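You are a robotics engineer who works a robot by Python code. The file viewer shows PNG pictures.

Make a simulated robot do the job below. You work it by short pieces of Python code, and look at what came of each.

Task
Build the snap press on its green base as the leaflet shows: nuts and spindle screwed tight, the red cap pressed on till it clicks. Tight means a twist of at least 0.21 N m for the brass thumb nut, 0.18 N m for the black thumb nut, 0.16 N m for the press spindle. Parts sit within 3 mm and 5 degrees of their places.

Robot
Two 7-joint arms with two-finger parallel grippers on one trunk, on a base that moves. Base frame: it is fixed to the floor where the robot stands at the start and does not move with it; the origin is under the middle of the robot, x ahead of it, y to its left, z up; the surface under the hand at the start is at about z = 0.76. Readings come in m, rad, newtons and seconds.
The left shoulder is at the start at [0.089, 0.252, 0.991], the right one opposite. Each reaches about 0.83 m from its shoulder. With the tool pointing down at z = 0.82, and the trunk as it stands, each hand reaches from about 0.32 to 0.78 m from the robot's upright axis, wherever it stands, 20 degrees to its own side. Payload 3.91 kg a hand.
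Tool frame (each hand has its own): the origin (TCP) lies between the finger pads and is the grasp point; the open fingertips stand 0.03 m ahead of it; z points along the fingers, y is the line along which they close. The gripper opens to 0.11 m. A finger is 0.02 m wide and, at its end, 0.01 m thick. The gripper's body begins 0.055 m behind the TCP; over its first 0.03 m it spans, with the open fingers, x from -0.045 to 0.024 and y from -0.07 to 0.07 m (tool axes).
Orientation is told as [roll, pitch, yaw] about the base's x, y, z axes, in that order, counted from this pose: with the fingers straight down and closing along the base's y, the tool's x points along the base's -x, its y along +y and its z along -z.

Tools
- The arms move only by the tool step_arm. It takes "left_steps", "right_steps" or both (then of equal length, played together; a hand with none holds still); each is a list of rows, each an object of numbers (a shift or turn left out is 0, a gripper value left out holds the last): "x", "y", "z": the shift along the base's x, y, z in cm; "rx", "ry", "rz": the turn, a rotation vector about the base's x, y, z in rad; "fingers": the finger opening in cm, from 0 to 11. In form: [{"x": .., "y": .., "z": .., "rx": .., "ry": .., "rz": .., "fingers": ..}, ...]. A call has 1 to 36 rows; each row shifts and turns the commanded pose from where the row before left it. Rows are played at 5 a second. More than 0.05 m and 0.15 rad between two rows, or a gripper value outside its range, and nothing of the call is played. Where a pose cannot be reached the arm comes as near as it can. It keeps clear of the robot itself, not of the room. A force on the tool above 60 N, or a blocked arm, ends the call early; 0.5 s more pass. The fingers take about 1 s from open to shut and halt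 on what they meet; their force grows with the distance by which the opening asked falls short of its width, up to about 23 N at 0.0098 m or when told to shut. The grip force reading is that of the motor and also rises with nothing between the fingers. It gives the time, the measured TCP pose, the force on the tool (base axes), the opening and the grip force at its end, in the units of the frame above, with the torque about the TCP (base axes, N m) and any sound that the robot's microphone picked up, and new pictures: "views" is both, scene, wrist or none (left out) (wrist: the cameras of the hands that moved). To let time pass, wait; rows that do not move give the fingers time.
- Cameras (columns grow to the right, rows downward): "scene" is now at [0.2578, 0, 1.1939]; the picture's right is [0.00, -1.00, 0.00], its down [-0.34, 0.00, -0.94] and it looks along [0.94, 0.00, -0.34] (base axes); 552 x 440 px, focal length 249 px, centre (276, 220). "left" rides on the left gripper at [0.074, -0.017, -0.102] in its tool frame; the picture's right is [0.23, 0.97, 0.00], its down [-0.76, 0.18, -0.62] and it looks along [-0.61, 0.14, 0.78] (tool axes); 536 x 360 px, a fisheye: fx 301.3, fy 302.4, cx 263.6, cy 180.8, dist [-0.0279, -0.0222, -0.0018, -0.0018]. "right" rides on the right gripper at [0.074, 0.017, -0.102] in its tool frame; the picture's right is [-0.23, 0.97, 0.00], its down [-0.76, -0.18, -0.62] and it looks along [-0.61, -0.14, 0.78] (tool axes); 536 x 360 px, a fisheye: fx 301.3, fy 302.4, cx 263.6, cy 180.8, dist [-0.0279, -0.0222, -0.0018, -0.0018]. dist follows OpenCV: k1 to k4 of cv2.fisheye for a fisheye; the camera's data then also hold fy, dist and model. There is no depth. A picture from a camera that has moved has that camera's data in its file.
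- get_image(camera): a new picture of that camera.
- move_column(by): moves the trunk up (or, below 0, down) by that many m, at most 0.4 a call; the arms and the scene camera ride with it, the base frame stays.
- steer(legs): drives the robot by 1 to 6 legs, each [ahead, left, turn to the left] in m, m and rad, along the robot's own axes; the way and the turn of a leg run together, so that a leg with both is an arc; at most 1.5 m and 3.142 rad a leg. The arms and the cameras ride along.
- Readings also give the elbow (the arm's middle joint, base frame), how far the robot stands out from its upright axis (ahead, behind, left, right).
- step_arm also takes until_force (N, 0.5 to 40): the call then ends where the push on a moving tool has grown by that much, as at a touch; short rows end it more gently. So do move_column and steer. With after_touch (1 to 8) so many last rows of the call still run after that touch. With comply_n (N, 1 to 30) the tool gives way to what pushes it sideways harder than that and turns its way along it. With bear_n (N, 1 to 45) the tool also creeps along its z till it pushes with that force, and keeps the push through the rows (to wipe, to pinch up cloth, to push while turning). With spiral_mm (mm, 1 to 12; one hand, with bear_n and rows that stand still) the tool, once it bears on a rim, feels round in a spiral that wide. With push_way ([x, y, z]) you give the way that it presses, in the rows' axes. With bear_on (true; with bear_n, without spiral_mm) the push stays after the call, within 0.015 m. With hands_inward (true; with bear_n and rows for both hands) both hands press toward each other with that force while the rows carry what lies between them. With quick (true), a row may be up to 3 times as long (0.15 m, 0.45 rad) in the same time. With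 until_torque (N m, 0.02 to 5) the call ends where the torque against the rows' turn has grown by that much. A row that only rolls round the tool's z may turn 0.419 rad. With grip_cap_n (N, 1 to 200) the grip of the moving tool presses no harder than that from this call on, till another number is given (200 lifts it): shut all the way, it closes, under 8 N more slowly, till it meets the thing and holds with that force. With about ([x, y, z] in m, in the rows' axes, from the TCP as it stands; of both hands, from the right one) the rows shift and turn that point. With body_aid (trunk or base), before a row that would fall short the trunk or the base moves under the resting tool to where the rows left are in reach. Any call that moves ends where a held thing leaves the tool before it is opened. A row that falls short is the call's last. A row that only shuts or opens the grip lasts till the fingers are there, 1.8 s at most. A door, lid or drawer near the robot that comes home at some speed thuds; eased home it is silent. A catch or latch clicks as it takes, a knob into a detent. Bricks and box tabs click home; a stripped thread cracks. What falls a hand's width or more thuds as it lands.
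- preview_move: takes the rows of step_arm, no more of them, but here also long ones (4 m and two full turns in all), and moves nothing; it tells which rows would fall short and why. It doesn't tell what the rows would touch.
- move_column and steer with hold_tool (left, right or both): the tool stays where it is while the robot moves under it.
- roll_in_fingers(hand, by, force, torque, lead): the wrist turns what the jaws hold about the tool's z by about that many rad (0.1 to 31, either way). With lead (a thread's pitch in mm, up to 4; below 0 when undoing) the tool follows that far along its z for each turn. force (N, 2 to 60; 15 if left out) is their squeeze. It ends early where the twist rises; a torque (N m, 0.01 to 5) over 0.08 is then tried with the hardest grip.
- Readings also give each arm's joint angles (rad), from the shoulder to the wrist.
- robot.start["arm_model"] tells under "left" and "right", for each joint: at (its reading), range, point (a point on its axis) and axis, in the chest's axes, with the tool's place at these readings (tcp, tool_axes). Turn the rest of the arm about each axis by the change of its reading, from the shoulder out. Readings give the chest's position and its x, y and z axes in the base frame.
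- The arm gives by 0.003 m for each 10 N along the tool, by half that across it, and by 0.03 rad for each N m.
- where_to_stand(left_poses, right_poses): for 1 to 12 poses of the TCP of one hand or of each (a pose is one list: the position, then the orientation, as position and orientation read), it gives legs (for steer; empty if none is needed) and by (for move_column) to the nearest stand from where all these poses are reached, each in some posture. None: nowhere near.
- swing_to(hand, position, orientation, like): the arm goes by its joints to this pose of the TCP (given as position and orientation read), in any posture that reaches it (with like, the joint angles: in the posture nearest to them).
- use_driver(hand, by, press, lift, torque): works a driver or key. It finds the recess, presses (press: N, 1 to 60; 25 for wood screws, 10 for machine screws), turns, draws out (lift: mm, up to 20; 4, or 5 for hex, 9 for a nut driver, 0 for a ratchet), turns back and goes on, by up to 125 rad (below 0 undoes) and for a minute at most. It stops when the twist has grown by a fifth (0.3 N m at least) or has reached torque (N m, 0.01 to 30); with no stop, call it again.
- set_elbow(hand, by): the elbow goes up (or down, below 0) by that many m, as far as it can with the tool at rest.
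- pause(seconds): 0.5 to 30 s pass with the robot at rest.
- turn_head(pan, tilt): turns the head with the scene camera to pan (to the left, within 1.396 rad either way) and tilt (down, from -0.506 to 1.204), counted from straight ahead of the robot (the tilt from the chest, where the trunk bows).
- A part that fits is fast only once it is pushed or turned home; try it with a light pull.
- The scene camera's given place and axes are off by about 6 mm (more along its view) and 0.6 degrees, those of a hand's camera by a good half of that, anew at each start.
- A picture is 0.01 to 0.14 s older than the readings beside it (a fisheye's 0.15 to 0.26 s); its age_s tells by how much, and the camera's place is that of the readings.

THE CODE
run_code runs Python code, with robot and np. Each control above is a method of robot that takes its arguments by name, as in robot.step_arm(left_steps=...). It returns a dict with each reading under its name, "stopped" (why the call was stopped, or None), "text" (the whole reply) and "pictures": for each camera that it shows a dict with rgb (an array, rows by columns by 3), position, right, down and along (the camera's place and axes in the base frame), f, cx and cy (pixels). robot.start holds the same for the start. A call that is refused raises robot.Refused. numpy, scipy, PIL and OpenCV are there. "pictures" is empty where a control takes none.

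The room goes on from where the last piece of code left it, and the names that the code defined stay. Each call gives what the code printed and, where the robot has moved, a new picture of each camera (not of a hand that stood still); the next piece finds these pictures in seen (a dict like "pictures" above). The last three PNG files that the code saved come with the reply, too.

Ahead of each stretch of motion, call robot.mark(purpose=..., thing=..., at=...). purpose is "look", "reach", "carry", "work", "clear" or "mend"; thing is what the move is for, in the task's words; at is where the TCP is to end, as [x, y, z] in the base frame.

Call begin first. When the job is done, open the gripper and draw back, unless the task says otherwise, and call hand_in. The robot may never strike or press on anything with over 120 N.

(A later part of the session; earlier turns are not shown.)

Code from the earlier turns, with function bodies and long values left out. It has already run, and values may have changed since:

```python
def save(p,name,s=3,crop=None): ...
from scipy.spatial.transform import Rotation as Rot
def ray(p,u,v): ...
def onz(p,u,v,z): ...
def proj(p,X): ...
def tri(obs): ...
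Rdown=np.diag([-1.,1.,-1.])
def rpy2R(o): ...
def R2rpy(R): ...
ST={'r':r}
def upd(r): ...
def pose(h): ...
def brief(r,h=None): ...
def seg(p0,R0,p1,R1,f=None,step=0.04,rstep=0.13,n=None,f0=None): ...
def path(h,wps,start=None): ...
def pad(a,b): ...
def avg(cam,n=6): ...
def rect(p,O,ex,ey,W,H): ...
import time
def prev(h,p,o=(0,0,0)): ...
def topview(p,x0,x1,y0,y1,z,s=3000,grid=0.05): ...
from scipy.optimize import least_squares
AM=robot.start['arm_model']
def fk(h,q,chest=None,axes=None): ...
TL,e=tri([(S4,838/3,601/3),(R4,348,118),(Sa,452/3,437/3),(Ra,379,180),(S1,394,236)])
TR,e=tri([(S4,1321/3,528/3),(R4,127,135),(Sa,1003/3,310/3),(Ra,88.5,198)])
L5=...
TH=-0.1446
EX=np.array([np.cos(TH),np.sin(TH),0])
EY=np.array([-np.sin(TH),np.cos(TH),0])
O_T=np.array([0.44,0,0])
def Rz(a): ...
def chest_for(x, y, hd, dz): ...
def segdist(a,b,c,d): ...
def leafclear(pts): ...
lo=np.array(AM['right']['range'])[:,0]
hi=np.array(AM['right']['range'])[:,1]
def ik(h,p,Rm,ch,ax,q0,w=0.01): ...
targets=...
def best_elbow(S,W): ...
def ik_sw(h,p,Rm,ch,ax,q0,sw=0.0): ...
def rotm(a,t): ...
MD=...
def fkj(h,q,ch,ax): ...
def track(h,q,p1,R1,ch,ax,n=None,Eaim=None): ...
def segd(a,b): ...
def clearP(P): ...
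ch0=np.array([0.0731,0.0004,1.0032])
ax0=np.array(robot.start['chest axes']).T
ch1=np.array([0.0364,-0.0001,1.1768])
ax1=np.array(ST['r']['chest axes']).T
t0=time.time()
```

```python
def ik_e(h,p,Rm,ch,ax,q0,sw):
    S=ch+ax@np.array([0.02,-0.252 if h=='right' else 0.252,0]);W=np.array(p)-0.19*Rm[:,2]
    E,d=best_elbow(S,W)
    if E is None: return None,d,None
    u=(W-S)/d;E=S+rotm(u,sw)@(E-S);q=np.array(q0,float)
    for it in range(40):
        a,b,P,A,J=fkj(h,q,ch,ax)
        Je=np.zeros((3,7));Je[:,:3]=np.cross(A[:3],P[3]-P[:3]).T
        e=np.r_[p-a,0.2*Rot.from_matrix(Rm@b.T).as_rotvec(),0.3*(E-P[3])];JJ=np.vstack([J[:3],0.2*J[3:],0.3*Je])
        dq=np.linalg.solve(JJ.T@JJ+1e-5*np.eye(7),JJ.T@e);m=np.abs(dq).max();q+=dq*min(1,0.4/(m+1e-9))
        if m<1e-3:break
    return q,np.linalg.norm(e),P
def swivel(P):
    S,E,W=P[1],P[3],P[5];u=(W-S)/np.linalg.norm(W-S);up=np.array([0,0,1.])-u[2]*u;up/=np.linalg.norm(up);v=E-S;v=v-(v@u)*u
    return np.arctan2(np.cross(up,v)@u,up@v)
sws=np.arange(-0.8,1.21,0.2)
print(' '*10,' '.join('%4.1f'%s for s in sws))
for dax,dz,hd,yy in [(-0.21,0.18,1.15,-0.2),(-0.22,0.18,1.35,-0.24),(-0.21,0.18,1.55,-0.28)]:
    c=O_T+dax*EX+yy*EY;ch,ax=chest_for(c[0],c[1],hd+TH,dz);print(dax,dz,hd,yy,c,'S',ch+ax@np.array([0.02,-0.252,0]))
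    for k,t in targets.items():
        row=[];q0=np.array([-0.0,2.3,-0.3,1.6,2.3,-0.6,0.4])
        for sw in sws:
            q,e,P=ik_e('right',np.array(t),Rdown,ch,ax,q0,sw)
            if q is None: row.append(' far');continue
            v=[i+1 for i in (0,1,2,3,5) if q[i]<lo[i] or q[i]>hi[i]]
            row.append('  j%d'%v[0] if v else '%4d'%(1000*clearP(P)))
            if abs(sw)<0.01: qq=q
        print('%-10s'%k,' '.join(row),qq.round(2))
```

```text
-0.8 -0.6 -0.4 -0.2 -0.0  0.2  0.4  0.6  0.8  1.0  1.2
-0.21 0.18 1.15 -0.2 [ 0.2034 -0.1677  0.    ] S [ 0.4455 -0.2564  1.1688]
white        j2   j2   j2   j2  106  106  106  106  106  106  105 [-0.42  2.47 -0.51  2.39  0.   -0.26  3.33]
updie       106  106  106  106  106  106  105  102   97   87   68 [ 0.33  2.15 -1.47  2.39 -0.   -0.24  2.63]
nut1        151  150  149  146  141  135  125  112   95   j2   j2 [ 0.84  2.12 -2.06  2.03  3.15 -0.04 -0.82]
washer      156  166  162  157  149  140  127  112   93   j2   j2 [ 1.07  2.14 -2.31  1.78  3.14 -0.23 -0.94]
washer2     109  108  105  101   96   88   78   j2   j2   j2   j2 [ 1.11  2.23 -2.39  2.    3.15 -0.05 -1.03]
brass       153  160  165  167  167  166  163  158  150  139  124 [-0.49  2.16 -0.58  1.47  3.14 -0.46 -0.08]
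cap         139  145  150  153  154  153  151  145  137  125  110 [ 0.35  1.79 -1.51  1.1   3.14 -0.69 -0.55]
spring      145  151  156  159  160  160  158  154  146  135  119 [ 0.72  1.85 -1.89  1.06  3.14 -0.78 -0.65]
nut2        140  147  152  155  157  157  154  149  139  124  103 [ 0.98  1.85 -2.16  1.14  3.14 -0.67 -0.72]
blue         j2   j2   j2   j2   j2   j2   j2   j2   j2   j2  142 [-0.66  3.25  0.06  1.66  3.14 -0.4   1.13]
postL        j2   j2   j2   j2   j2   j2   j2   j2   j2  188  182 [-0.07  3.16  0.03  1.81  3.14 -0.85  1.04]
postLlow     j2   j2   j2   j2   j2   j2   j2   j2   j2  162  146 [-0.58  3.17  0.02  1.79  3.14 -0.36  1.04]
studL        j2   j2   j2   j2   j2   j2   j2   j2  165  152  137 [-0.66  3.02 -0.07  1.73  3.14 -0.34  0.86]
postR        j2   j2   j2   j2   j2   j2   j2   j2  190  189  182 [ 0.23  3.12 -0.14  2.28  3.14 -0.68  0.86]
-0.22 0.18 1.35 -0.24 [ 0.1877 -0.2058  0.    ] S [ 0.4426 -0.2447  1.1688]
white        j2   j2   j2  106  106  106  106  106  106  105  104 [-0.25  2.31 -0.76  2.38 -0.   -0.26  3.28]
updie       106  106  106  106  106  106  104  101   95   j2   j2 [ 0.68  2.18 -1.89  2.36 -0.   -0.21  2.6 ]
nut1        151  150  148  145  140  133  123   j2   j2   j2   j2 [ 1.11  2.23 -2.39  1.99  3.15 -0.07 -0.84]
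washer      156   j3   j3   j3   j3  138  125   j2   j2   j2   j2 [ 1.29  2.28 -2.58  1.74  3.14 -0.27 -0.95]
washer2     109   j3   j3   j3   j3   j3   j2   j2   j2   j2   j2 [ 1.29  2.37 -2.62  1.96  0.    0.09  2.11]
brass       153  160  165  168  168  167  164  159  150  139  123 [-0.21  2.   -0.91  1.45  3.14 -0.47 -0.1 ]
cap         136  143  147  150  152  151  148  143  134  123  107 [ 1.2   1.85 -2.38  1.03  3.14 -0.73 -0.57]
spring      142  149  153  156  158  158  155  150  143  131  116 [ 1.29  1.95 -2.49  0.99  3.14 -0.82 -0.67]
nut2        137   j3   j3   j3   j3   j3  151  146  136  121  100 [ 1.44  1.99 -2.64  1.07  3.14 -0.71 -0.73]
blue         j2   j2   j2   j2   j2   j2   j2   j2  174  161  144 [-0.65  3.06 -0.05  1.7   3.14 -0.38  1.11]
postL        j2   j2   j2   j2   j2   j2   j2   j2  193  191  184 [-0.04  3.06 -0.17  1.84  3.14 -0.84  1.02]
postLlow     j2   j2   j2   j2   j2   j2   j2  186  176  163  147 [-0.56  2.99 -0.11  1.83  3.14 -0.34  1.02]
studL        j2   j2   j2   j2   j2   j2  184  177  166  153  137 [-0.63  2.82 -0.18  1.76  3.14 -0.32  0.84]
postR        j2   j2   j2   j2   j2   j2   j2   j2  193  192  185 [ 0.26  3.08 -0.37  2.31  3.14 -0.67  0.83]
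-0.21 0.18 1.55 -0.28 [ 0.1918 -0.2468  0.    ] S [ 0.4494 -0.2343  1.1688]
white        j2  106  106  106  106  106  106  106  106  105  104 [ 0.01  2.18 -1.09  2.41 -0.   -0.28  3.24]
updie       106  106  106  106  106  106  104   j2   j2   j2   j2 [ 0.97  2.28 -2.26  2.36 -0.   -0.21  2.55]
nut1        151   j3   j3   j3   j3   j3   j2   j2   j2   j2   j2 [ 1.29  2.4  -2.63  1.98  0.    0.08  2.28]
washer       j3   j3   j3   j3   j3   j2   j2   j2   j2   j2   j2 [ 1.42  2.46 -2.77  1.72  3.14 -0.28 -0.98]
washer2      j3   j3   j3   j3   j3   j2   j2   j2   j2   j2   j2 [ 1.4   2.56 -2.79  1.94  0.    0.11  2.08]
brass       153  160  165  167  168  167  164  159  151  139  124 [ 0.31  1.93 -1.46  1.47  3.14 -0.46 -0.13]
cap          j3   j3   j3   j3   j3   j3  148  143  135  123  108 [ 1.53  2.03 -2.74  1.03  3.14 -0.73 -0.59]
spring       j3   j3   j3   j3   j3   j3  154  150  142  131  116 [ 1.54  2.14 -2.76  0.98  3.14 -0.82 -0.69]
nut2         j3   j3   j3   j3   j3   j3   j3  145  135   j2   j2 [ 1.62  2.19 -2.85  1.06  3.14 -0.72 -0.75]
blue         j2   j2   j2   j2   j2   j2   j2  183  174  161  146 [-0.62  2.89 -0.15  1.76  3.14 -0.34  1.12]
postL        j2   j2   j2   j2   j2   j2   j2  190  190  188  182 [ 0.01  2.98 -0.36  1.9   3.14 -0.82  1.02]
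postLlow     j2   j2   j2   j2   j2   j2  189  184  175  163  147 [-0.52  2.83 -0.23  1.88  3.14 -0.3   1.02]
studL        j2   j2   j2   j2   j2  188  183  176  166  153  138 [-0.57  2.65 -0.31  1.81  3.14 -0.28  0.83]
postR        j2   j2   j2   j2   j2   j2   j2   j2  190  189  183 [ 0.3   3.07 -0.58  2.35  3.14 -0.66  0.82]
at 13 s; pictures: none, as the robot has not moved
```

```python
def wrap(a): return (a+np.pi)%(2*np.pi)-np.pi
sws=np.arange(-0.8,1.41,0.2)
print(' '*10,' '.join('%4.1f'%s for s in sws))
for dax,dz,hd,yy in [(-0.17,0.18,0.5,-0.17),(-0.19,0.18,0.75,-0.2),(-0.21,0.18,1.0,-0.25),(-0.19,0.23,0.75,-0.2)]:
    c=O_T+dax*EX+yy*EY;ch,ax=chest_for(c[0],c[1],hd+TH,dz);print(dax,dz,hd,yy,c,'S',ch+ax@np.array([0.02,-0.252,0]))
    for k,t in targets.items():
        row=[];q0=np.array([2.4,0.6,2.2,1.6,-2.3,-0.6,0.4])
        for sw in sws:
            q,e,P=ik_e('right',np.array(t),Rdown,ch,ax,q0,sw)
            if q is None: row.append(' far');continue
            if np.sin(q[1]-np.pi/2)>0: q[0]+=np.pi;q[1]=np.pi-q[1];q[2]+=np.pi
            q[0]=wrap(q[0]-1)+1;q[2]=wrap(q[2])
            v=[i+1 for i in (0,1,2,3,5) if q[i]<lo[i] or q[i]>hi[i]]
            row.append('  j%d'%v[0] if v else '%4d'%(1000*clearP(P)))
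            if abs(sw-0.6)<0.01: qq=q
        print('%-10s'%k,' '.join(row),qq.round(2))
```

```text
-0.8 -0.6 -0.4 -0.2 -0.0  0.2  0.4  0.6  0.8  1.0  1.2  1.4
-0.17 0.18 0.5 -0.17 [ 0.2473 -0.1437  0.    ] S [ 0.3863 -0.3609  1.1688]
white        j2   j2   j2   j3   j3   j3   j3   j3   j3  106  105  105 [ 2.43  0.4  -2.73  2.1  -1.64  0.54 -1.31]
updie       101   j3   j3   j3   j3   j3   j3   j3   j3   j3   97   80 [ 2.69  0.87  3.14  2.3  -1.95  0.56 -1.51]
nut1        145  146  146   j3   j3   j3   j3   j1   j1   j1   j1   39 [ 3.01  1.15  2.72  2.08 -4.87 -0.53  0.98]
washer      163  162  160  157  152  146   j1   j1   j1   j1   64   42 [ 3.33  1.23  2.38  1.91 -4.62 -0.54  0.54]
washer2     107  106  105  103   99   j1   j1   j1   j1   j1   j1    6 [ 3.56  1.22  2.11  2.14 -4.99 -0.54  0.88]
brass       141   j3   j3   j3   j3   j3   j3   j3  138  127  113   97 [ 2.15  0.52 -2.65  1.12 -3.97 -0.82  0.56]
cap         134  143   j3   j3   j3   j3   j3   j3  133  120  105   88 [ 2.18  0.95 -2.73  1.03 -3.94 -0.85  0.06]
spring      147  155   j3   j3   j3   j3   j3   j3   j3  134  118   98 [ 2.38  1.05 -2.9   1.09 -3.93 -0.89 -0.04]
nut2        143  152   j3   j3   j3   j3   j3   j3   j3  126  104   78 [ 2.4   1.14 -2.95  1.21 -4.01 -0.78 -0.  ]
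blue         j2   j2   j2   j2   j2   j2   j2   j2   j2  140  122  102 [ 2.16 -0.49 -2.47  0.99 -0.76  0.93 -1.67]
postL        j1   j1   j2   j2   j2  219  219  218  214  207  197  184 [ 2.64 -0.23 -2.2   1.21 -3.77 -1.23  1.4 ]
postLlow     j2   j2   j2   j2   j2   j2   j2  184  169  152  133  112 [ 2.26 -0.35 -2.44  1.19 -3.94 -0.88  1.48]
studL        j2   j2   j2   j2   j2   j2   j3  164  151  136  119  101 [ 2.17 -0.25 -2.51  1.12 -3.95 -0.86  1.33]
postR        j1   j1   j1   j1   j1   j1   j1  219  216  209  197  181 [ 2.86  0.11 -2.26  1.84 -3.85 -1.01  1.49]
-0.19 0.18 0.75 -0.2 [ 0.2232 -0.1705  0.    ] S [ 0.4116 -0.3466  1.1688]
white        j2   j3   j3   j3   j3   j3   j3   j3   j3  106  106  106 [ 2.51  0.64 -2.89  2.19 -1.79  0.54 -1.15]
updie       105  106   j3   j3   j3   j3   j3   j1   j1   j1   j1   79 [ 3.06  1.08  2.68  2.38 -2.07  0.59 -1.45]
nut1        149  149  148  147  145   j1   j1   j1   j1   j1   j1   36 [ 3.83  1.19  1.83  2.13 -4.95 -0.54  0.99]
washer      160  165  163  160   j1   j1   j1   j1   j1   j1   j1   36 [-2.12  1.15  1.49  1.95 -4.68 -0.53  0.53]
washer2     109  108  106  104   j1   j1   j1   j1   j1   j1   j1    5 [-1.99  1.08  1.31  2.17 -1.9   0.54 -2.3 ]
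brass       148  157   j3   j3   j3   j3   j3   j3  144  133  119  103 [ 2.27  0.82 -2.78  1.28 -4.05 -0.75  0.64]
cap         140  148  153   j3   j3   j3   j3   j3   j3  127  111   91 [ 2.49  1.25 -3.05  1.16 -3.99 -0.8   0.09]
spring      150  157  163  166   j3   j3   j3   j3   j1   j1  122  101 [ 2.94  1.29  2.8   1.19 -3.97 -0.84 -0.03]
nut2        145  153  159  163  165   j3   j3   j1   j1   j1  108   81 [ 3.17  1.36  2.54  1.3  -4.06 -0.74  0.01]
blue         j2   j2   j2   j2   j2   j2   j3  175  161  144  126  106 [ 2.2  -0.22 -2.5   1.16 -3.95 -0.86  1.58]
postL        j2   j2   j2   j2   j3   j3  202  202  201  196  188  177 [ 2.68 -0.   -2.33  1.36 -3.79 -1.18  1.48]
postLlow     j2   j2   j2   j2   j2   j3   j3  183  171  155  138  117 [ 2.29 -0.1  -2.49  1.34 -4.   -0.82  1.59]
studL        j2   j2   j2   j2   j3   j3   j3  169  157  143  126  109 [ 2.22  0.02 -2.55  1.28 -4.02 -0.79  1.44]
postR        j1   j1   j1   j1   j1   j1   j1  202  202  197  188  175 [ 2.94  0.29 -2.44  1.95 -3.86 -0.98  1.56]
-0.21 0.18 1.0 -0.25 [ 0.1962 -0.2171  0.    ] S [ 0.4223 -0.3411  1.1688]
white        94   j3   j3   j3   j3   j3   j3   j3   j3   j3  106  106 [ 2.65  0.85 -3.09  2.23 -1.86  0.55 -1.08]
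updie       105  106  106  106  106   j1   j1   j1   j1   j1   j1   77 [ 3.63  1.15  2.04  2.41 -2.13  0.6  -1.43]
nut1        150  150  149   j1   j1   j1   j1   j1   j1   j1   j1   35 [-1.94  1.04  1.26  2.15 -4.99 -0.54  1.  ]
washer      159  166  164   j1   j1   j1   j1   j1   j1   j1   j1   34 [-1.77  0.95  1.08  1.96 -4.7  -0.53  0.52]
washer2     109  108   j1   j1   j1   j1   j1   j1   j1   j1   j1    5 [-1.72  0.85  0.98  2.18 -1.92  0.54 -2.32]
brass       150  158   j3   j3   j3   j3   j3   j3   j3  135  121  105 [ 2.44  1.07 -2.97  1.34 -4.08 -0.72  0.67]
cap         142  149  154  157  159  158   j1   j1   j1   j1  113   93 [ 3.53  1.4   2.17  1.21 -4.01 -0.78  0.1 ]
spring      150  158  163  166   j1   j1   j1   j1   j1   j1  124  102 [ 3.99  1.3   1.71  1.24 -3.98 -0.82 -0.02]
nut2        146  153  159  163   j1   j1   j1   j1   j1   j1  110   82 [-1.98  1.28  1.37  1.33 -4.08 -0.73  0.01]
blue         j2   j2   j2   j3   j3   j3   j3  175  162  146  128  109 [ 2.22  0.02 -2.55  1.22 -3.98 -0.83  1.63]
postL        j2   j2   j3   j3   j3   j3   j3  195  195  191  184  174 [ 2.71  0.19 -2.49  1.41 -3.79 -1.16  1.51]
postLlow     j2   j2   j2   j3   j3   j3   j3   j3  170  156  139  120 [ 2.31  0.14 -2.57  1.39 -4.02 -0.79  1.64]
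studL        j2   j2   j3   j3   j3   j3   j3   j3  158  144  129  111 [ 2.25  0.27 -2.62  1.34 -4.05 -0.76  1.49]
postR        j1   j1   j1   j1   j1   j1   j1   j1  195  192  184  172 [ 3.04  0.43 -2.66  1.99 -3.87 -0.97  1.59]
-0.19 0.23 0.75 -0.2 [ 0.2232 -0.1705  0.    ] S [ 0.4036 -0.3521  1.2182]
white        j2   j3   j3   j3   j3   j3   j3   j3   j3  106  106  105 [ 2.27  0.62 -2.83  2.07 -1.89  0.53 -1.1 ]
updie       105   j3   j3   j3   j3   j3   j3   j3   j3   j1  100   85 [ 2.66  1.15  2.93  2.26 -2.19  0.59 -1.36]
nut1        149  149  149  148  146  143   j1   j1   j1   j1   78   49 [ 3.65  1.34  1.9   2.02 -5.06 -0.52  1.08]
washer      166  165  164  161  157   j1   j1   j1   j1   j1   70   46 [-2.07  1.29  1.35  1.84 -4.77 -0.5   0.6 ]
washer2     108  108  107  105  102   j1   j1   j1   j1   j1   34   13 [-1.9   1.22  1.14  2.06 -2.01  0.53 -2.2 ]
brass       173   j3   j3   j3   j3   j3   j3   j3  173  162  148  132 [ 2.    0.79 -2.65  1.12 -4.03 -0.73  0.59]
cap         168   j3   j3   j3   j3   j3   j3   j3  165  152  136  118 [ 1.97  1.23 -2.64  1.   -3.98 -0.78  0.05]
spring      181  189   j3   j3   j3   j3   j3   j3   j3  165  148  127 [ 2.36  1.33 -3.    1.07 -3.97 -0.81 -0.04]
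nut2        175  184   j3   j3   j3   j3   j3   j3  170  153  130  104 [ 2.39  1.42 -3.06  1.16 -4.06 -0.71 -0.01]
blue         j2   j2   j2   j2   j2   j2   j3  198  185  169  151  132 [ 2.   -0.26 -2.55  1.   -3.94 -0.84  1.52]
postL        j2   j2   j2   j2   j3   j3  243  243  242  238  229  216 [ 2.53 -0.02 -2.37  1.35 -3.83 -1.09  1.48]
postLlow     j2   j2   j2   j2   j2   j3   j3  213  199  183  164  143 [ 2.1  -0.13 -2.54  1.21 -4.01 -0.79  1.55]
studL        j2   j2   j2   j2   j3   j3   j3   j3  182  168  152  133 [ 2.02 -0.02 -2.58  1.13 -4.01 -0.77  1.39]
postR        j1   j1   j1   j1   j1   j3   j3  243  243  239  230  215 [ 2.78  0.26 -2.47  1.95 -3.95 -0.88  1.61]
at 13 s; pictures: none, as the robot has not moved
```

```python
def canon(q):
    q=np.array(q,float)
    q[1]=wrap(q[1]-np.pi/2)+np.pi/2
    if q[1]<np.pi/2: q[0]+=np.pi;q[1]=np.pi-q[1];q[2]+=np.pi
    q[0]=wrap(q[0]);q[2]=wrap(q[2])
    if q[5]>0:q[5]=-q[5];q[4]+=np.pi;q[6]+=np.pi
    q[4]=wrap(q[4]);q[6]=wrap(q[6]);return q
T2={k:targets[k] for k in('white','updie','nut1','washer2','cap','spring','nut2','brass','blue','postL','postR','studL')}
T2['orange']=(0.60,-0.052,0.84);T2['mid']=(0.655,0.045,1.0);T2['lift']=(0.68,-0.3,0.98)
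sws=np.arange(-0.0,1.41,0.15)
def table(dax,dz,hd,yy,show=False):
    c=O_T+dax*EX+yy*EY;ch,ax=chest_for(c[0],c[1],hd+TH,dz);ws=[]
    if show:print(dax,dz,hd,yy,c,'S',ch+ax@np.array([0.02,-0.252,0]));print(' '*10,' '.join('%4.2f'%s for s in sws))
    for k,t in T2.items():
        row=[];q0=np.array([-0.0,2.3,-0.5,1.6,2.3,-0.6,0.4]);n=0;qs=[]
        for sw in sws:
            q,e,P=ik_e('right',np.array(t),Rdown,ch,ax,q0,sw)
            if q is None or np.linalg.norm(P[5]-P[1])>0.62: row.append(' far');continue
            q=canon(q);q0=q.copy()
            v=[i+1 for i in range(6) if q[i]<lo[i]+0.04 or q[i]>hi[i]-0.04]
            cl=clearP(P);row.append('  j%d'%v[0] if v else '%4d'%(1000*cl))
            if not v and cl>0.085:n+=1;qs.append(q)
        ws.append(n)
        if show:print('%-10s'%k,' '.join(row),qs[len(qs)//2].round(2) if qs else '')
    return ws
t0=time.time();out=[]
for dax in(-0.20,-0.24):
  for dz in (0.2,0.25):
    for hd in (1.1,1.3,1.5):
      for yy in (-0.28,-0.23,-0.18):
        ws=table(dax,dz,hd,yy);out.append((min(ws),sum(ws),dax,dz,hd,yy,ws))
out.sort(reverse=True)
for o in out[:12]:print(o)
table(*out[0][2:6],show=True);print(time.time()-t0)
```

```text
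(0, 80, -0.24, 0.2, 1.3, -0.28, [10, 8, 6, 3, 8, 8, 8, 6, 0, 4, 5, 4, 5, 5, 0])
(0, 78, -0.2, 0.2, 1.3, -0.23, [10, 7, 4, 0, 8, 8, 8, 9, 1, 4, 5, 4, 5, 5, 0])
(0, 78, -0.2, 0.2, 1.3, -0.28, [9, 9, 5, 1, 8, 8, 8, 9, 0, 4, 5, 3, 4, 5, 0])
(0, 76, -0.24, 0.2, 1.3, -0.23, [10, 7, 4, 0, 5, 7, 6, 8, 2, 5, 5, 5, 6, 6, 0])
(0, 74, -0.24, 0.2, 1.5, -0.28, [10, 5, 1, 0, 5, 6, 5, 8, 4, 6, 5, 6, 7, 6, 0])
(0, 74, -0.24, 0.2, 1.1, -0.18, [10, 7, 5, 1, 2, 8, 7, 5, 0, 4, 5, 3, 5, 5, 7])
(0, 74, -0.24, 0.2, 1.1, -0.23, [8, 8, 6, 3, 5, 8, 8, 5, 0, 2, 5, 1, 4, 4, 7])
(0, 73, -0.2, 0.2, 1.1, -0.18, [9, 7, 7, 2, 8, 8, 8, 7, 0, 3, 5, 2, 3, 4, 0])
(0, 70, -0.2, 0.2, 1.5, -0.28, [10, 4, 0, 0, 7, 6, 3, 9, 3, 5, 5, 6, 6, 6, 0])
(0, 70, -0.2, 0.2, 1.1, -0.23, [8, 9, 7, 3, 8, 8, 8, 6, 0, 1, 5, 1, 2, 4, 0])
(0, 69, -0.24, 0.2, 1.1, -0.28, [7, 9, 8, 4, 5, 8, 8, 4, 0, 0, 4, 0, 2, 3, 7])
(0, 65, -0.2, 0.2, 1.3, -0.18, [10, 5, 3, 0, 7, 7, 6, 9, 2, 5, 0, 5, 0, 6, 0])
-0.24 0.2 1.3 -0.28 [ 0.1622 -0.2425  0.    ] S [ 0.4132 -0.2977  1.1886]
           -0.00 0.15 0.30 0.45 0.60 0.75 0.90 1.05 1.20 1.35
white       106  106  106  106  106  106  106  106  105  105 [ 0.19  1.87 -0.71  2.22  1.19 -0.68  1.91]
updie       106  106  106  106  105  103  100   94   83   66 [ 1.24  2.16 -1.98  2.31  1.05 -0.58  1.51]
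nut1        142  139  134  128  119  108   j2   j2   j2   j2 [ 1.39  2.29 -2.28  2.01  1.46 -0.39  0.79]
washer2      97   93   87   80   j2   j2   j2   j2   j2   j2 [ 1.29  2.29 -2.46  2.02  1.41 -0.13  0.77]
cap          j5   j5  162  158  153  147  139  129  117  103 [ 2.01  1.98 -2.36  0.99  2.01 -0.96  0.03]
spring       j5   j5  172  170  165  159  150  140  127  113 [ 1.88  2.09 -2.22  1.    2.04 -1.01 -0.08]
nut2         j5   j5  169  165  160  152  141  127  111   92 [ 1.95  2.18 -2.31  1.1   1.97 -0.93 -0.06]
brass        j5   j5  177  173  168  161  153  143   j3   j3 [ 0.19  1.67 -0.68  1.27  2.04 -0.8   0.63]
blue         j2   j2   j2   j2   j2   j2   j2   j1   j1   j1 
postL        j2   j2   j2   j2   j2   j2  218  214  206  197 [-0.62  2.33  0.99  1.6   1.95 -1.42  1.8 ]
postR        j2   j2   j2   j2   j2  221  220  215  208  197 [ 0.01  2.18  0.36  2.12  2.02 -1.22  1.84]
studL        j2   j2   j2   j2  190  180  170  158   j1   j1 [-1.    2.33  0.71  1.46  1.83 -0.87  1.65]
orange       j2   j2   j2   j2  155  149  141  132  122   j1 [-0.76  2.19  0.45  2.19  1.29 -0.81  2.36]
mid          j2   j2   j2   j2   j2  218  213  205  195  182 [-0.49  2.23  0.65  1.91  1.87 -1.14  1.89]
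lift         j2   j2   j2   j4   j4   j4   j4   j4   j4   j4 
27.465089797973633
at 13 s; pictures: none, as the robot has not moved
```

```python
T2['lift']=(0.74,-0.25,0.95);T2['washer']=(0.69,-0.59,0.802);T2['postLlow']=(0.665,0.115,0.86)
out=[]
for dax in(-0.21,-0.23):
  for dz in (0.16,0.18,0.2):
    for hd in (1.1,1.2,1.3):
      for yy in (-0.24,-0.21,-0.18):
        ws=table(dax,dz,hd,yy);w2=[w for k,w in zip(T2,ws) if k!='washer2'];out.append((min(w2),sum(np.minimum(ws,4)),dax,dz,hd,yy,ws))
out.sort(reverse=True)
print(list(T2))
for o in out[:12]:print(o)
table(*out[0][2:6],show=True)
```

```text
['white', 'updie', 'nut1', 'washer2', 'cap', 'spring', 'nut2', 'brass', 'blue', 'postL', 'postR', 'studL', 'orange', 'mid', 'lift', 'washer', 'postLlow']
(3, np.int64(63), -0.23, 0.18, 1.3, -0.24, [10, 7, 4, 1, 8, 8, 7, 8, 3, 5, 5, 5, 6, 5, 8, 3, 4])
(3, np.int64(62), -0.23, 0.16, 1.3, -0.24, [10, 7, 3, 1, 7, 8, 7, 8, 3, 4, 5, 5, 6, 5, 7, 3, 5])
(3, np.int64(61), -0.23, 0.18, 1.3, -0.21, [10, 6, 3, 0, 8, 8, 6, 8, 3, 5, 5, 6, 6, 6, 8, 3, 4])
(2, np.int64(63), -0.23, 0.18, 1.2, -0.18, [10, 7, 5, 1, 8, 8, 6, 8, 2, 4, 5, 5, 6, 5, 8, 4, 4])
(2, np.int64(63), -0.23, 0.16, 1.2, -0.21, [10, 7, 5, 1, 7, 8, 7, 8, 2, 4, 5, 5, 5, 5, 7, 4, 4])
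(2, np.int64(62), -0.23, 0.2, 1.3, -0.24, [10, 8, 4, 0, 8, 8, 7, 8, 2, 5, 5, 4, 6, 6, 9, 4, 4])
(2, np.int64(62), -0.23, 0.18, 1.2, -0.21, [10, 7, 5, 1, 8, 8, 7, 8, 2, 4, 5, 5, 5, 5, 8, 4, 3])
(2, np.int64(61), -0.21, 0.16, 1.3, -0.24, [10, 6, 3, 1, 8, 8, 7, 8, 3, 4, 5, 5, 5, 5, 7, 2, 5])
(2, np.int64(60), -0.21, 0.18, 1.3, -0.24, [10, 7, 3, 0, 8, 8, 8, 9, 2, 4, 5, 5, 5, 5, 8, 3, 4])
(2, np.int64(60), -0.23, 0.2, 1.3, -0.21, [10, 7, 4, 0, 5, 7, 6, 8, 2, 5, 5, 5, 6, 6, 9, 2, 4])
(1, np.int64(62), -0.23, 0.2, 1.2, -0.18, [10, 7, 5, 1, 5, 7, 5, 7, 1, 4, 5, 4, 6, 5, 9, 5, 4])
(1, np.int64(61), -0.21, 0.18, 1.2, -0.21, [10, 7, 4, 1, 8, 8, 7, 8, 1, 4, 5, 4, 5, 5, 8, 4, 3])
-0.23 0.18 1.3 -0.24 [ 0.1778 -0.2044  0.    ] S [ 0.4305 -0.256   1.1688]
           -0.00 0.15 0.30 0.45 0.60 0.75 0.90 1.05 1.20 1.35
white       106  106  106  106  106  106  106  105  104  104 [ 0.7   1.92 -1.21  2.34  1.13 -0.71  1.86]
updie       106  106  105  104  102   98   92   j2   j2   j2 [ 1.16  2.28 -2.01  2.35  1.05 -0.45  1.42]
nut1         j5  135  129  121  111   j2   j2   j2   j2   j2 [ 1.42  2.42 -2.3   1.99  1.64 -0.4   0.5 ]
washer2      j5   89   83   j2   j2   j2   j2   j2   j2   j2 [ 1.32  2.4  -2.5   1.97  2.08 -0.15 -0.  ]
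cap          j5   j5  148  145  141  135  127  117  105   92 [ 1.95  2.06 -2.27  1.    2.03 -0.99 -0.05]
spring       j5   j5  156  154  150  144  136  127  115  102 [ 1.87  2.16 -2.18  0.97  2.07 -1.05 -0.19]
nut2         j3   j5  153  150  145  138  128  115   99   81 [ 1.85  2.2  -2.32  1.06  2.16 -0.9  -0.23]
brass        j5   j5  166  162  158  151  144  133  121  107 [ 1.43  1.77 -1.76  1.39  1.86 -0.88  0.66]
blue         j2   j2   j2   j2   j2   j2  168  156  143   j1 [-0.99  2.43  0.88  1.64  1.68 -0.99  2.  ]
postL        j2   j2   j2   j2   j2  200  198  194  188  179 [-0.32  2.33  0.71  1.78  2.08 -1.31  1.81]
postR        j2   j2   j2   j2   j2  200  200  196  189  179 [ 0.28  2.17  0.19  2.25  2.08 -1.24  1.85]
studL        j2   j2   j2   j2  179  170  161  149  136   j1 [-0.82  2.24  0.59  1.69  1.74 -0.85  1.77]
orange       j2   j2   j2  162  158  152  145  136  126   j1 [-0.59  2.12  0.31  2.36  1.2  -0.84  2.45]
mid          j2   j2   j2   j2   j2  199  194  187  178  166 [-0.27  2.18  0.51  2.08  1.88 -1.14  1.95]
lift         j2   j2  192  192  192  192  192  189  178  161 [ 1.1   2.28 -1.27  2.32  1.72 -0.91  1.24]
washer       j5  140  132  122   j2   j2   j2   j2   j2   j2 [ 1.42  2.39 -2.43  1.74  2.28 -0.37 -0.2 ]
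postLlow     j2   j2   j2   j2   j2  181  172  160  146   j1 [-0.88  2.3   0.81  1.76  1.67 -1.    1.97]
at 13 s; pictures: none, as the robot has not moved
```

```python
robot.mark(purpose="reach",thing="red fence bar (stand that reaches parts board and base)",at=[0.66,0.03,1.39])
r=upd(robot.steer(legs=[[0.0633,-0.264,1.106]]));print(r['text'])
```

```text
clock: 16.6
left_position: [0.1917, 0.2858, 1.1166]
left_orientation: [-0.003, 0.153, -0.597]
left_force: [0.0, 0.2, -0.4]
left_wrist_torque: [0.0, 0.01, 0.03]
left_width: 0.1099
left_gripper_force: 0.2
left_joint angles: [2.414, 0.74, -1.649, 2.011, 1.885, -1.77, -0.442]
left_elbow: [-0.0906, 0.2896, 1.2768]
right_position: [0.6571, 0.0305, 1.3909]
right_orientation: [0.001, 0.001, 1.108]
right_force: [0.0, 0.6, 0.1]
right_wrist_torque: [0.0, 0.01, 0.01]
right_width: 0.11
right_gripper_force: 0.0
right_joint angles: [0.188, 2.539, 0.705, 1.316, 2.482, -1.967, 0.417]
right_elbow: [0.6224, -0.2431, 1.4422]
trunk travel left (down, up): [-0.428, 0.086]
robot x, y, heading: [0.1807, -0.1803, 1.105]
stands out: [0.491, 0.28, 0.519, 0.504]
chest position: [0.1994, -0.1457, 1.1763]
chest axes: [[0.4093, 0.8193, -0.4015], [-0.8945, 0.447, 0.0002], [0.1797, 0.3591, 0.9158]]
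head pan, tilt: [-0.4, 0.7]
at 17 s; pictures: scene, right, left
```

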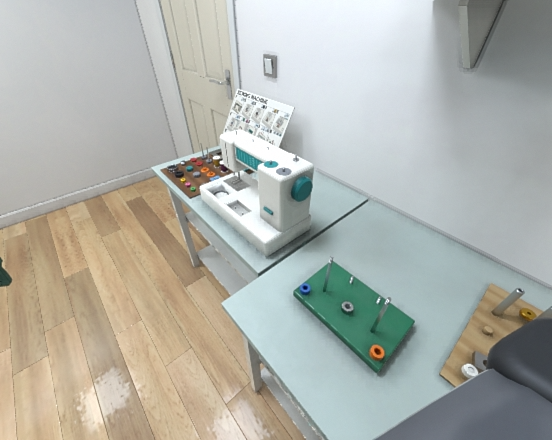

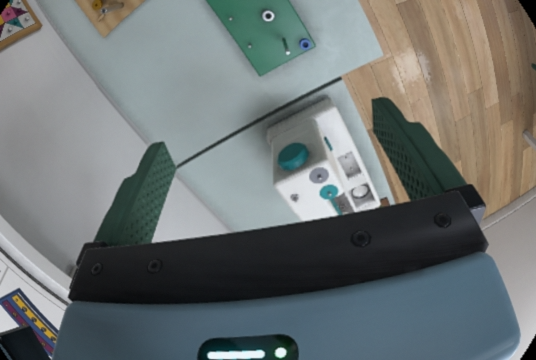

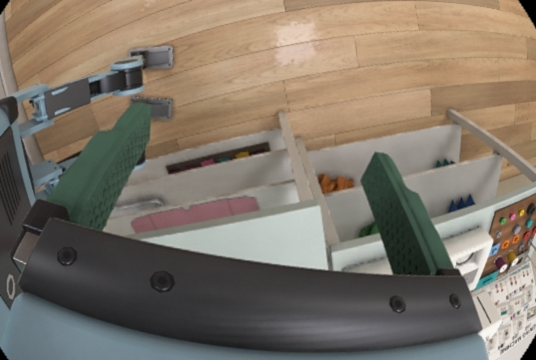

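```python
def chest():
    r=ST['r'];return np.array(r['chest position']),np.array(r['chest axes']).T
def shelfclear(P):
    best=9
    for a,b in((P[1],P[3]),(P[3],P[5])):
        for t in np.linspace(0,1,8):
            X=a+t*(b-a);d=(X-O_T)@EX
            best=min(best,np.hypot(max(0.41-d,0),max(1.35-X[2],0)))
    return best
def sim(wps,h='right',q=None,verbose=True):
    ch,ax=chest();q=np.array(ST['r'][h+'_joint angles']) if q is None else q
    p,Rm=pose(h)
    for w in wps:
        p=np.array(w.get('p',p),float);Rm=rpy2R(w['o']) if 'o' in w else w.get('R',Rm)
        q,e,o=track(h,q,p,Rm,ch,ax)
        if verbose:print(p,'q',q.round(2),'err %.4f leaf %.3f shelf %.3f sw %.2f'%(e,min(clearP(P) for _,P in o),min(shelfclear(P) for _,P in o),swivel(o[-1][1])),'E',o[-1][1][3].round(3))
    return q
def state(h='right'):
    ch,ax=chest();p,Rm,P,A,J=fkj(h,np.array(ST['r'][h+'_joint angles']),ch,ax)
    print('   leaf %.3f shelf %.3f sw %.2f'%(clearP(P),shelfclear(P),swivel(P)))
YB=TH+np.pi/2
state()
wps=[dict(p=[0.68,-0.03,1.02],o=[0,0,YB]),dict(p=[0.77,-0.25,1.0]),dict(p=[0.78,-0.50,0.98]),dict(p=[0.81,-0.455,0.88]),dict(p=[0.81,-0.455,0.80]),dict(p=[0.81,-0.455,0.95]),dict(p=[0.76,-0.1,0.97]),dict(p=[0.725,0.035,0.97]),dict(p=[0.725,0.035,0.82])]
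sim(wps)
print(robot.preview_move(right_steps=path('right',[dict(w,n=1) for w in wps]))['text'])
```

```text
leaf 0.201 shelf 0.191 sw 1.06
[ 0.68 -0.03  1.02] q [ 0.1   1.88  0.31  2.26  1.79 -1.37  0.44] err 0.0000 leaf 0.174 shelf 0.091 sw 1.30 E [ 0.741 -0.328  1.265]
[ 0.77 -0.25  1.  ] q [-0.56  0.94  1.35  2.22  1.46 -2.   -0.28] err 0.0000 leaf 0.065 shelf 0.130 sw 2.01 E [ 0.627 -0.494  1.066]
[ 0.78 -0.5   0.98] q [-0.76  0.53  1.66  1.85  1.31 -1.94 -1.14] err 0.0000 leaf 0.023 shelf 0.167 sw 2.02 E [ 0.494 -0.554  1.066]
[ 0.81  -0.455  0.88 ] q [-0.62  0.57  1.35  1.81  1.15 -1.75 -1.08] err 0.0000 leaf 0.006 shelf 0.197 sw 1.97 E [ 0.515 -0.534  1.027]
[ 0.81  -0.455  0.8  ] q [-0.54  0.53  1.17  1.7   1.05 -1.58 -1.13] err 0.0000 leaf 0.013 shelf 0.300 sw 1.93 E [ 0.509 -0.521  1.001]
[ 0.81  -0.455  0.95 ] q [-0.68  0.62  1.53  1.85  1.25 -1.89 -1.04] err 0.0000 leaf 0.001 shelf 0.210 sw 2.02 E [ 0.527 -0.541  1.051]
[ 0.76 -0.1   0.97] q [-0.38  1.38  0.86  2.16  1.49 -1.69  0.12] err 0.0000 leaf 0.012 shelf 0.202 sw 1.72 E [ 0.722 -0.404  1.125]
[0.725 0.035 0.97 ] q [-0.52  1.95  0.78  1.98  1.7  -1.31  0.36] err 0.0000 leaf 0.125 shelf 0.127 sw 1.28 E [ 0.76  -0.262  1.236]
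[0.725 0.035 0.82 ] q [-0.88  2.08  0.69  1.85  1.53 -0.93  0.43] err 0.0000 leaf 0.150 shelf 0.131 sw 1.03 E [ 0.764 -0.209  1.195]
every row is in reach
at 17 s; pictures: scene
```

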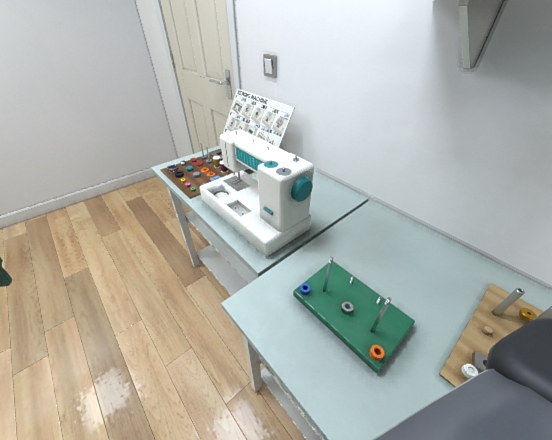

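```python
def shelfclear(P):
    best=9
    for a,b in((P[1],P[3]),(P[3],P[5])):
        for t in np.linspace(0,1,8):
            X=a+t*(b-a);d=(X-O_T)@EX
            best=min(best,np.hypot(max(0.46-d,0),max(1.37-X[2],0)))
    return best
def qfor(p,Rm,sw):
    ch,ax=chest()
    q,e,P=ik_e('right',np.array(p,float),Rm,ch,ax,np.array([0.3,2.3,-0.8,1.8,2.0,-0.8,0.4]),sw)
    return canon(q),P
def options(p,Rm,sws=np.arange(0.1,1.45,0.15)):
    for sw in sws:
        q,P=qfor(p,Rm,sw);m=np.minimum(q-lo,hi-q)
        print(' sw %.2f'%sw,q.round(2),'margin %.2f j%d leaf %.3f shelf %.3f'%(m.min(),m.argmin()+1,clearP(P),shelfclear(P)))
def simswing(q0,q1,n=10):
    ch,ax=chest()
    for t in np.linspace(0,1,n+1):
        p,Rm,P,A,J=fkj('right',np.array(q0)*(1-t)+np.array(q1)*t,ch,ax)
        print('  ',p.round(3),'tilt %.2f leaf %.3f shelf %.3f'%(np.arccos(-Rm[2,2]),clearP(P),shelfclear(P)),P[3].round(2))
RB=rpy2R([0,0,YB])
options([0.68,-0.03,1.02],RB);print()
options([0.79,-0.49,0.97],RB);print()
options([0.725,0.035,0.97],RB)
qa=qfor([0.68,-0.03,1.02],RB,0.95)[0];qb=qfor([0.79,-0.49,0.97],RB,0.45)[0]
simswing(ST['r']['right_joint angles'],qa);print();simswing(qa,qb)
```

```text
sw 0.10 [ 0.09  2.91 -0.33  2.26  2.94 -0.51 -0.52] margin -0.35 j2 leaf 0.201 shelf 0.260
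 sw 0.25 [ 0.13  2.79 -0.27  2.26  2.66 -0.55 -0.26] margin -0.22 j2 leaf 0.201 shelf 0.250
 sw 0.40 [ 0.16  2.66 -0.21  2.26  2.43 -0.63 -0.06] margin -0.10 j2 leaf 0.201 shelf 0.237
 sw 0.55 [ 0.19  2.53 -0.15  2.26  2.26 -0.73  0.1 ] margin 0.03 j2 leaf 0.201 shelf 0.219
 sw 0.70 [ 0.21  2.4  -0.09  2.26  2.12 -0.85  0.21] margin 0.16 j2 leaf 0.201 shelf 0.193
 sw 0.85 [ 0.22  2.27 -0.02  2.26  2.02 -0.97  0.3 ] margin 0.25 j4 leaf 0.198 shelf 0.168
 sw 1.00 [ 0.21  2.14  0.06  2.26  1.93 -1.1   0.36] margin 0.25 j4 leaf 0.193 shelf 0.150
 sw 1.15 [ 0.18  2.01  0.16  2.26  1.86 -1.23  0.41] margin 0.25 j4 leaf 0.185 shelf 0.145
 sw 1.30 [ 0.1   1.88  0.3   2.26  1.79 -1.37  0.44] margin 0.25 j4 leaf 0.174 shelf 0.155

 sw 0.10 [ 0.64  2.45 -1.76  1.84  2.96 -0.59 -1.89] margin -0.10 j5 leaf 0.201 shelf 0.163
 sw 0.25 [ 0.78  2.47 -1.76  1.84  2.71 -0.63 -1.68] margin 0.09 j2 leaf 0.201 shelf 0.169
 sw 0.40 [ 0.92  2.49 -1.75  1.84  2.49 -0.69 -1.51] margin 0.07 j2 leaf 0.201 shelf 0.178
 sw 0.55 [ 1.07  2.51 -1.73  1.84  2.3  -0.78 -1.37] margin 0.05 j2 leaf 0.201 shelf 0.186
 sw 0.70 [ 1.21  2.53 -1.72  1.84  2.15 -0.87 -1.27] margin 0.04 j2 leaf 0.201 shelf 0.193
 sw 0.85 [ 1.34  2.55 -1.7   1.84  2.02 -0.98 -1.19] margin 0.02 j2 leaf 0.201 shelf 0.201
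 sw 1.00 [ 1.48  2.56 -1.68  1.84  1.9  -1.1  -1.14] margin 0.00 j2 leaf 0.200 shelf 0.208
 sw 1.15 [ 1.62  2.57 -1.66  1.84  1.8  -1.22 -1.1 ] margin -0.01 j2 leaf 0.197 shelf 0.212
 sw 1.30 [ 1.75  2.58 -1.64  1.84  1.71 -1.34 -1.08] margin -0.02 j2 leaf 0.180 shelf 0.214

 sw 0.10 [-0.19  2.85 -0.23  1.98  2.94 -0.52 -0.49] margin -0.29 j2 leaf 0.201 shelf 0.243
 sw 0.25 [-0.17  2.74 -0.15  1.98  2.66 -0.56 -0.25] margin -0.17 j2 leaf 0.201 shelf 0.228
 sw 0.40 [-0.15  2.62 -0.06  1.98  2.43 -0.63 -0.06] margin -0.05 j2 leaf 0.201 shelf 0.211
 sw 0.55 [-0.15  2.49  0.02  1.98  2.24 -0.73  0.08] margin 0.07 j2 leaf 0.200 shelf 0.190
 sw 0.70 [-0.16  2.37  0.12  1.98  2.09 -0.84  0.18] margin 0.19 j2 leaf 0.197 shelf 0.167
 sw 0.85 [-0.19  2.26  0.23  1.98  1.97 -0.95  0.25] margin 0.31 j2 leaf 0.192 shelf 0.151
 sw 1.00 [-0.26  2.14  0.37  1.98  1.87 -1.07  0.31] margin 0.43 j2 leaf 0.184 shelf 0.146
 sw 1.15 [-0.37  2.03  0.56  1.98  1.77 -1.2   0.34] margin 0.53 j2 leaf 0.175 shelf 0.155
 sw 1.30 [-0.56  1.94  0.82  1.98  1.69 -1.33  0.36] margin 0.54 j4 leaf 0.163 shelf 0.174
   [0.657 0.031 1.391] tilt 0.01 leaf 0.201 shelf 0.241 [ 0.63 -0.24  1.44]
   [0.677 0.035 1.356] tilt 0.04 leaf 0.201 shelf 0.231 [ 0.64 -0.25  1.43]
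   [0.696 0.036 1.319] tilt 0.07 leaf 0.201 shelf 0.221 [ 0.64 -0.25  1.43]
   [0.711 0.035 1.281] tilt 0.10 leaf 0.201 shelf 0.211 [ 0.65 -0.26  1.42]
   [0.722 0.031 1.242] tilt 0.11 leaf 0.201 shelf 0.202 [ 0.66 -0.27  1.41]
   [0.729 0.025 1.203] tilt 0.13 leaf 0.201 shelf 0.193 [ 0.67 -0.27  1.4 ]
   [0.731 0.017 1.163] tilt 0.13 leaf 0.200 shelf 0.184 [ 0.68 -0.28  1.39]
   [0.727 0.007 1.125] tilt 0.11 leaf 0.199 shelf 0.176 [ 0.69 -0.29  1.38]
   [ 0.718 -0.004  1.087] tilt 0.09 leaf 0.198 shelf 0.168 [ 0.69 -0.29  1.37]
   [ 0.702 -0.017  1.052] tilt 0.05 leaf 0.197 shelf 0.160 [ 0.7  -0.3   1.36]
   [ 0.68 -0.03  1.02] tilt 0.01 leaf 0.195 shelf 0.154 [ 0.71 -0.3   1.35]

   [ 0.68 -0.03  1.02] tilt 0.01 leaf 0.195 shelf 0.154 [ 0.71 -0.3   1.35]
   [ 0.708 -0.056  1.012] tilt 0.04 leaf 0.197 shelf 0.161 [ 0.7  -0.31  1.36]
   [ 0.736 -0.087  1.005] tilt 0.06 leaf 0.198 shelf 0.168 [ 0.69 -0.33  1.37]
   [ 0.762 -0.123  1.001] tilt 0.08 leaf 0.199 shelf 0.167 [ 0.68 -0.34  1.37]
   [ 0.785 -0.164  0.998] tilt 0.08 leaf 0.199 shelf 0.161 [ 0.66 -0.36  1.38]
   [ 0.804 -0.21   0.996] tilt 0.07 leaf 0.200 shelf 0.155 [ 0.65 -0.37  1.38]
   [ 0.818 -0.261  0.994] tilt 0.06 leaf 0.200 shelf 0.150 [ 0.64 -0.39  1.39]
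   [ 0.825 -0.316  0.992] tilt 0.05 leaf 0.201 shelf 0.149 [ 0.62 -0.41  1.39]
   [ 0.823 -0.373  0.987] tilt 0.03 leaf 0.201 shelf 0.154 [ 0.61 -0.43  1.39]
   [ 0.812 -0.432  0.98 ] tilt 0.02 leaf 0.201 shelf 0.164 [ 0.59 -0.45  1.38]
   [ 0.79 -0.49  0.97] tilt 0.01 leaf 0.201 shelf 0.181 [ 0.57 -0.46  1.38]
at 17 s; pictures: none, as the robot has not moved
```

```python
def swing(p,Rm,sw,check=True):
    q,P=qfor(p,Rm,sw);m=np.minimum(q-lo,hi-q);assert m.min()>0,(q,m)
    r=upd(robot.swing_to(hand='right',position=[float(x) for x in p],orientation=[float(x) for x in R2rpy(Rm)],like=[float(x) for x in q]))
    brief(r,'right');print('   wanted',q.round(3));state();return r
V={}
def shot(name,n=5,cam='right'):
    p=avg(cam,n);p['tcp'],p['Rt']=pose(cam if cam!='scene' else 'right');p['w']=ST['r']['right_width'];V[name]=p;return p
robot.mark(purpose="reach",thing="red fence bar",at=[0.68,-0.03,1.02])
swing([0.68,-0.03,1.02],RB,0.9)
p=shot('A');save(p,'a.png',3)
print({a:b for a,b in p.items() if a!='rgb'})
```

```text
right p [ 0.6805 -0.0295  1.0189] o [-0.001  0.003  1.425] F [0.2, 0.3, 0.5] T [-0.01, 0.01, 0.03] w 0.11 g 0.1
   q [0.213, 2.189, 0.028, 2.258, 1.958, -1.052, 0.339] elbow [0.7055, -0.3027, 1.354]
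t 19.1 stopped None []
   wanted [ 0.218  2.229  0.004  2.26   1.985 -1.013  0.319]
   leaf 0.196 shelf 0.155 sw 0.94
{'position': array([ 0.6531, -0.1008,  1.1203]), 'right': array([-0.9301,  0.3673, -0.0013]), 'down': array([0.2867, 0.7281, 0.6227]), 'along': array([ 0.2297,  0.5788, -0.7825]), 'f': 301.3, 'cx': 263.6, 'cy': 180.8, 'fy': 302.4, 'dist': array([-0.0279, -0.0222, -0.0018, -0.0018]), 'model': 'fisheye', 'age_s': 0.198, 'tcp': array([ 0.6805, -0.0295,  1.0189]), 'Rt': array([[-0.1453, -0.9894,  0.0006],
       [-0.9894,  0.1453, -0.0031],
       [ 0.003 , -0.001 , -1.    ]]), 'w': 0.11}
at 19 s; pictures: scene, right, a.png
```

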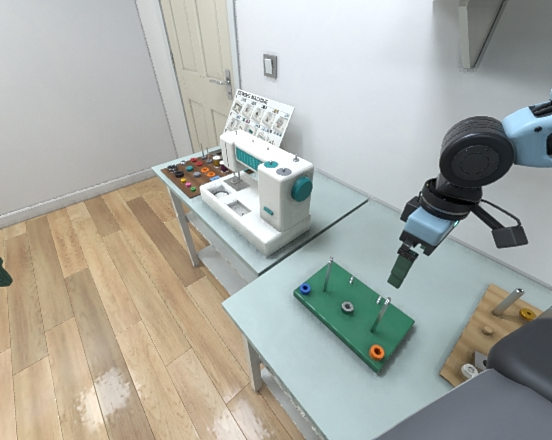

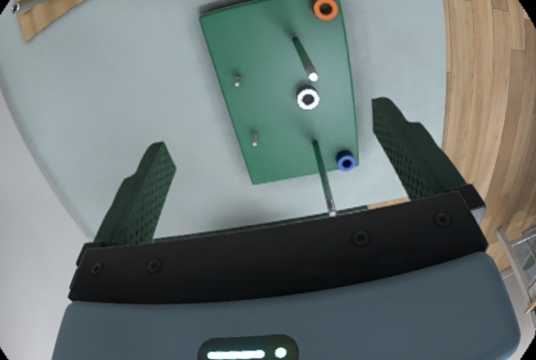

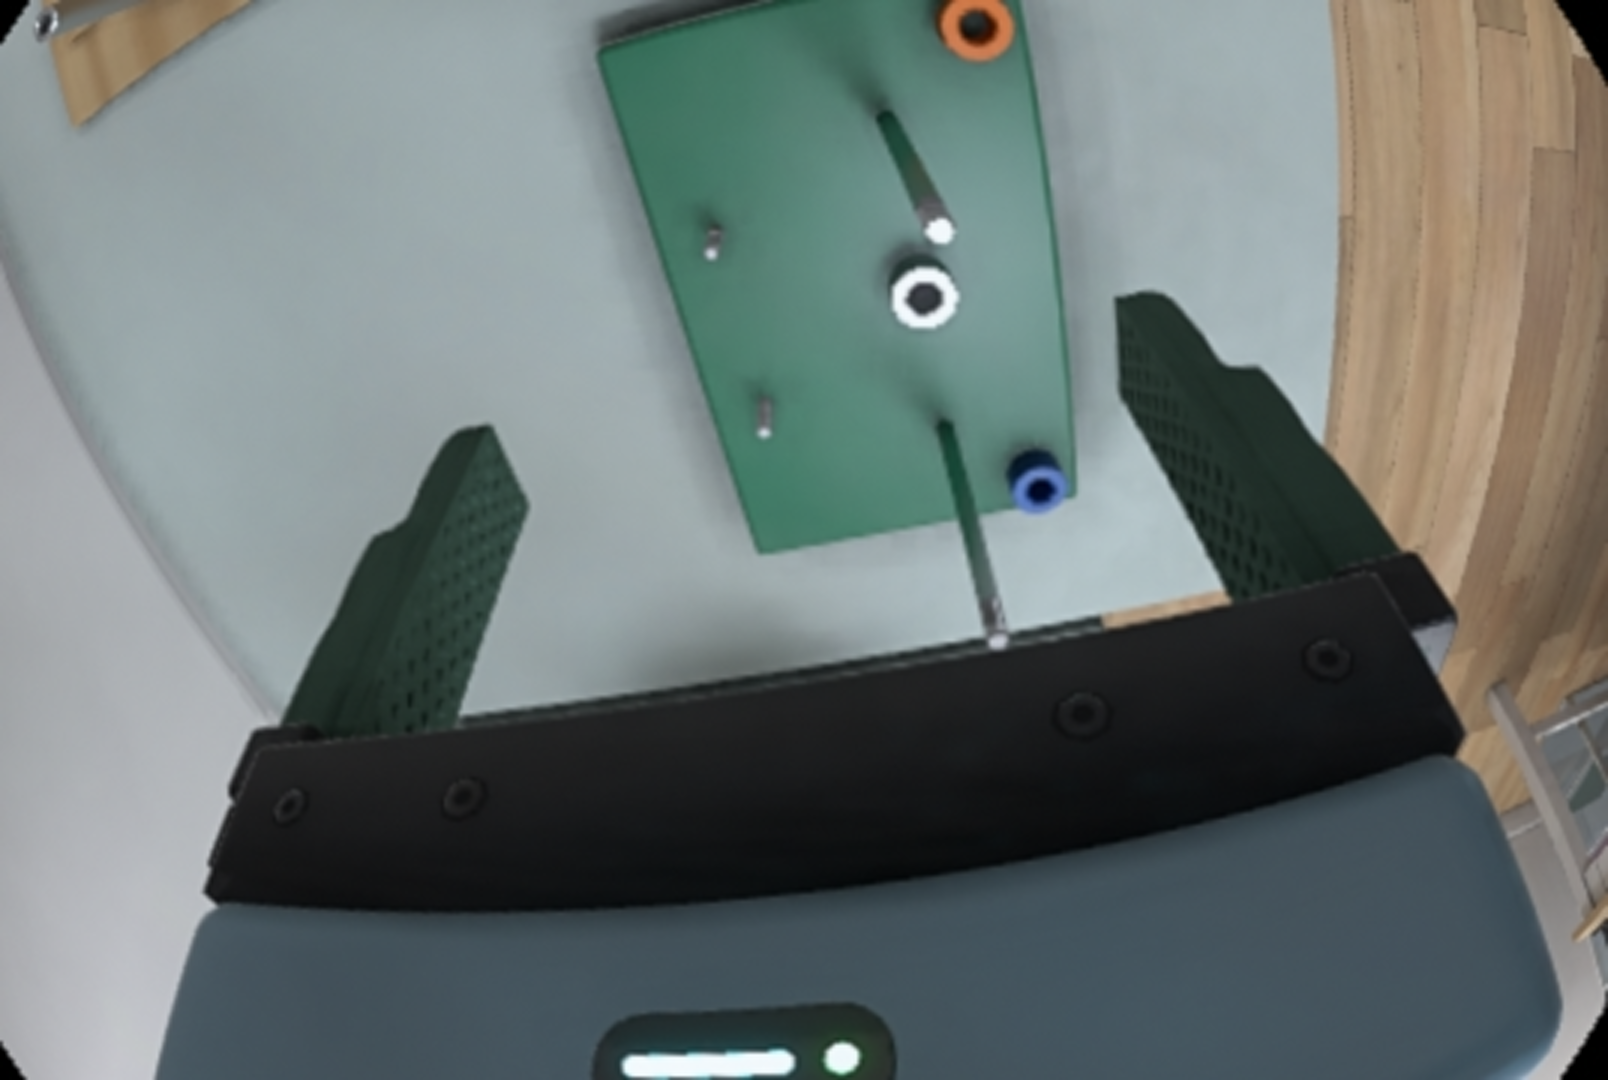

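```python
robot.mark(purpose="reach",thing="red fence bar",at=[0.79,-0.52,0.96])
swing([0.75,-0.13,0.96],RB,0.8)
p=shot('B');save(p,'a.png',3)
q1=qfor([0.79,-0.52,0.96],RB,0.4)[0];simswing(ST['r']['right_joint angles'],q1,5)
swing([0.79,-0.52,0.96],RB,0.4)
p=shot('C');save(p,'b.png',3)
```

```text
right p [ 0.7491 -0.1304  0.9603] o [0.001 0.001 1.425] F [0.1, 0.7, 0.7] T [0.05, -0.01, -0.04] w 0.11 g 0.1
   q [0.52, 2.173, -0.613, 2.229, 1.85, -0.866, 0.014] elbow [0.6887, -0.3613, 1.3427]
t 20.9 stopped None []
   wanted [ 0.495  2.185 -0.607  2.228  1.858 -0.843  0.008]
   leaf 0.193 shelf 0.162 sw 0.82
   [ 0.75  -0.132  0.959] tilt 0.00 leaf 0.193 shelf 0.162 [ 0.69 -0.36  1.34]
   [ 0.782 -0.195  0.954] tilt 0.05 leaf 0.195 shelf 0.168 [ 0.67 -0.38  1.35]
   [ 0.806 -0.266  0.954] tilt 0.07 leaf 0.197 shelf 0.166 [ 0.65 -0.4   1.36]
   [ 0.818 -0.346  0.956] tilt 0.06 leaf 0.198 shelf 0.164 [ 0.63 -0.42  1.37]
   [ 0.814 -0.431  0.959] tilt 0.04 leaf 0.199 shelf 0.169 [ 0.61 -0.45  1.37]
code22:21: RuntimeWarning: invalid value encountered in arccos
  print('  ',p.round(3),'tilt %.2f leaf %.3f shelf %.3f'%(np.arccos(-Rm[2,2]),clearP(P),shelfclear(P)),P[3].round(2))
   [ 0.79 -0.52  0.96] tilt nan leaf 0.199 shelf 0.183 [ 0.58 -0.47  1.37]
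right p [ 0.7904 -0.519   0.9595] o [0.002 0.003 1.429] F [0.0, -1.0, -0.2] T [0.0, -0.03, 0.0] w 0.11 g 0.0
   q [1.037, 2.477, -1.817, 1.763, 2.419, -0.745, -1.529] elbow [0.5692, -0.4776, 1.3601]
t 23.8 stopped None []
   wanted [ 0.979  2.473 -1.82   1.771  2.501 -0.709 -1.586]
   leaf 0.201 shelf 0.187 sw 0.46
at 24 s; pictures: scene, right, a.png, b.png
```

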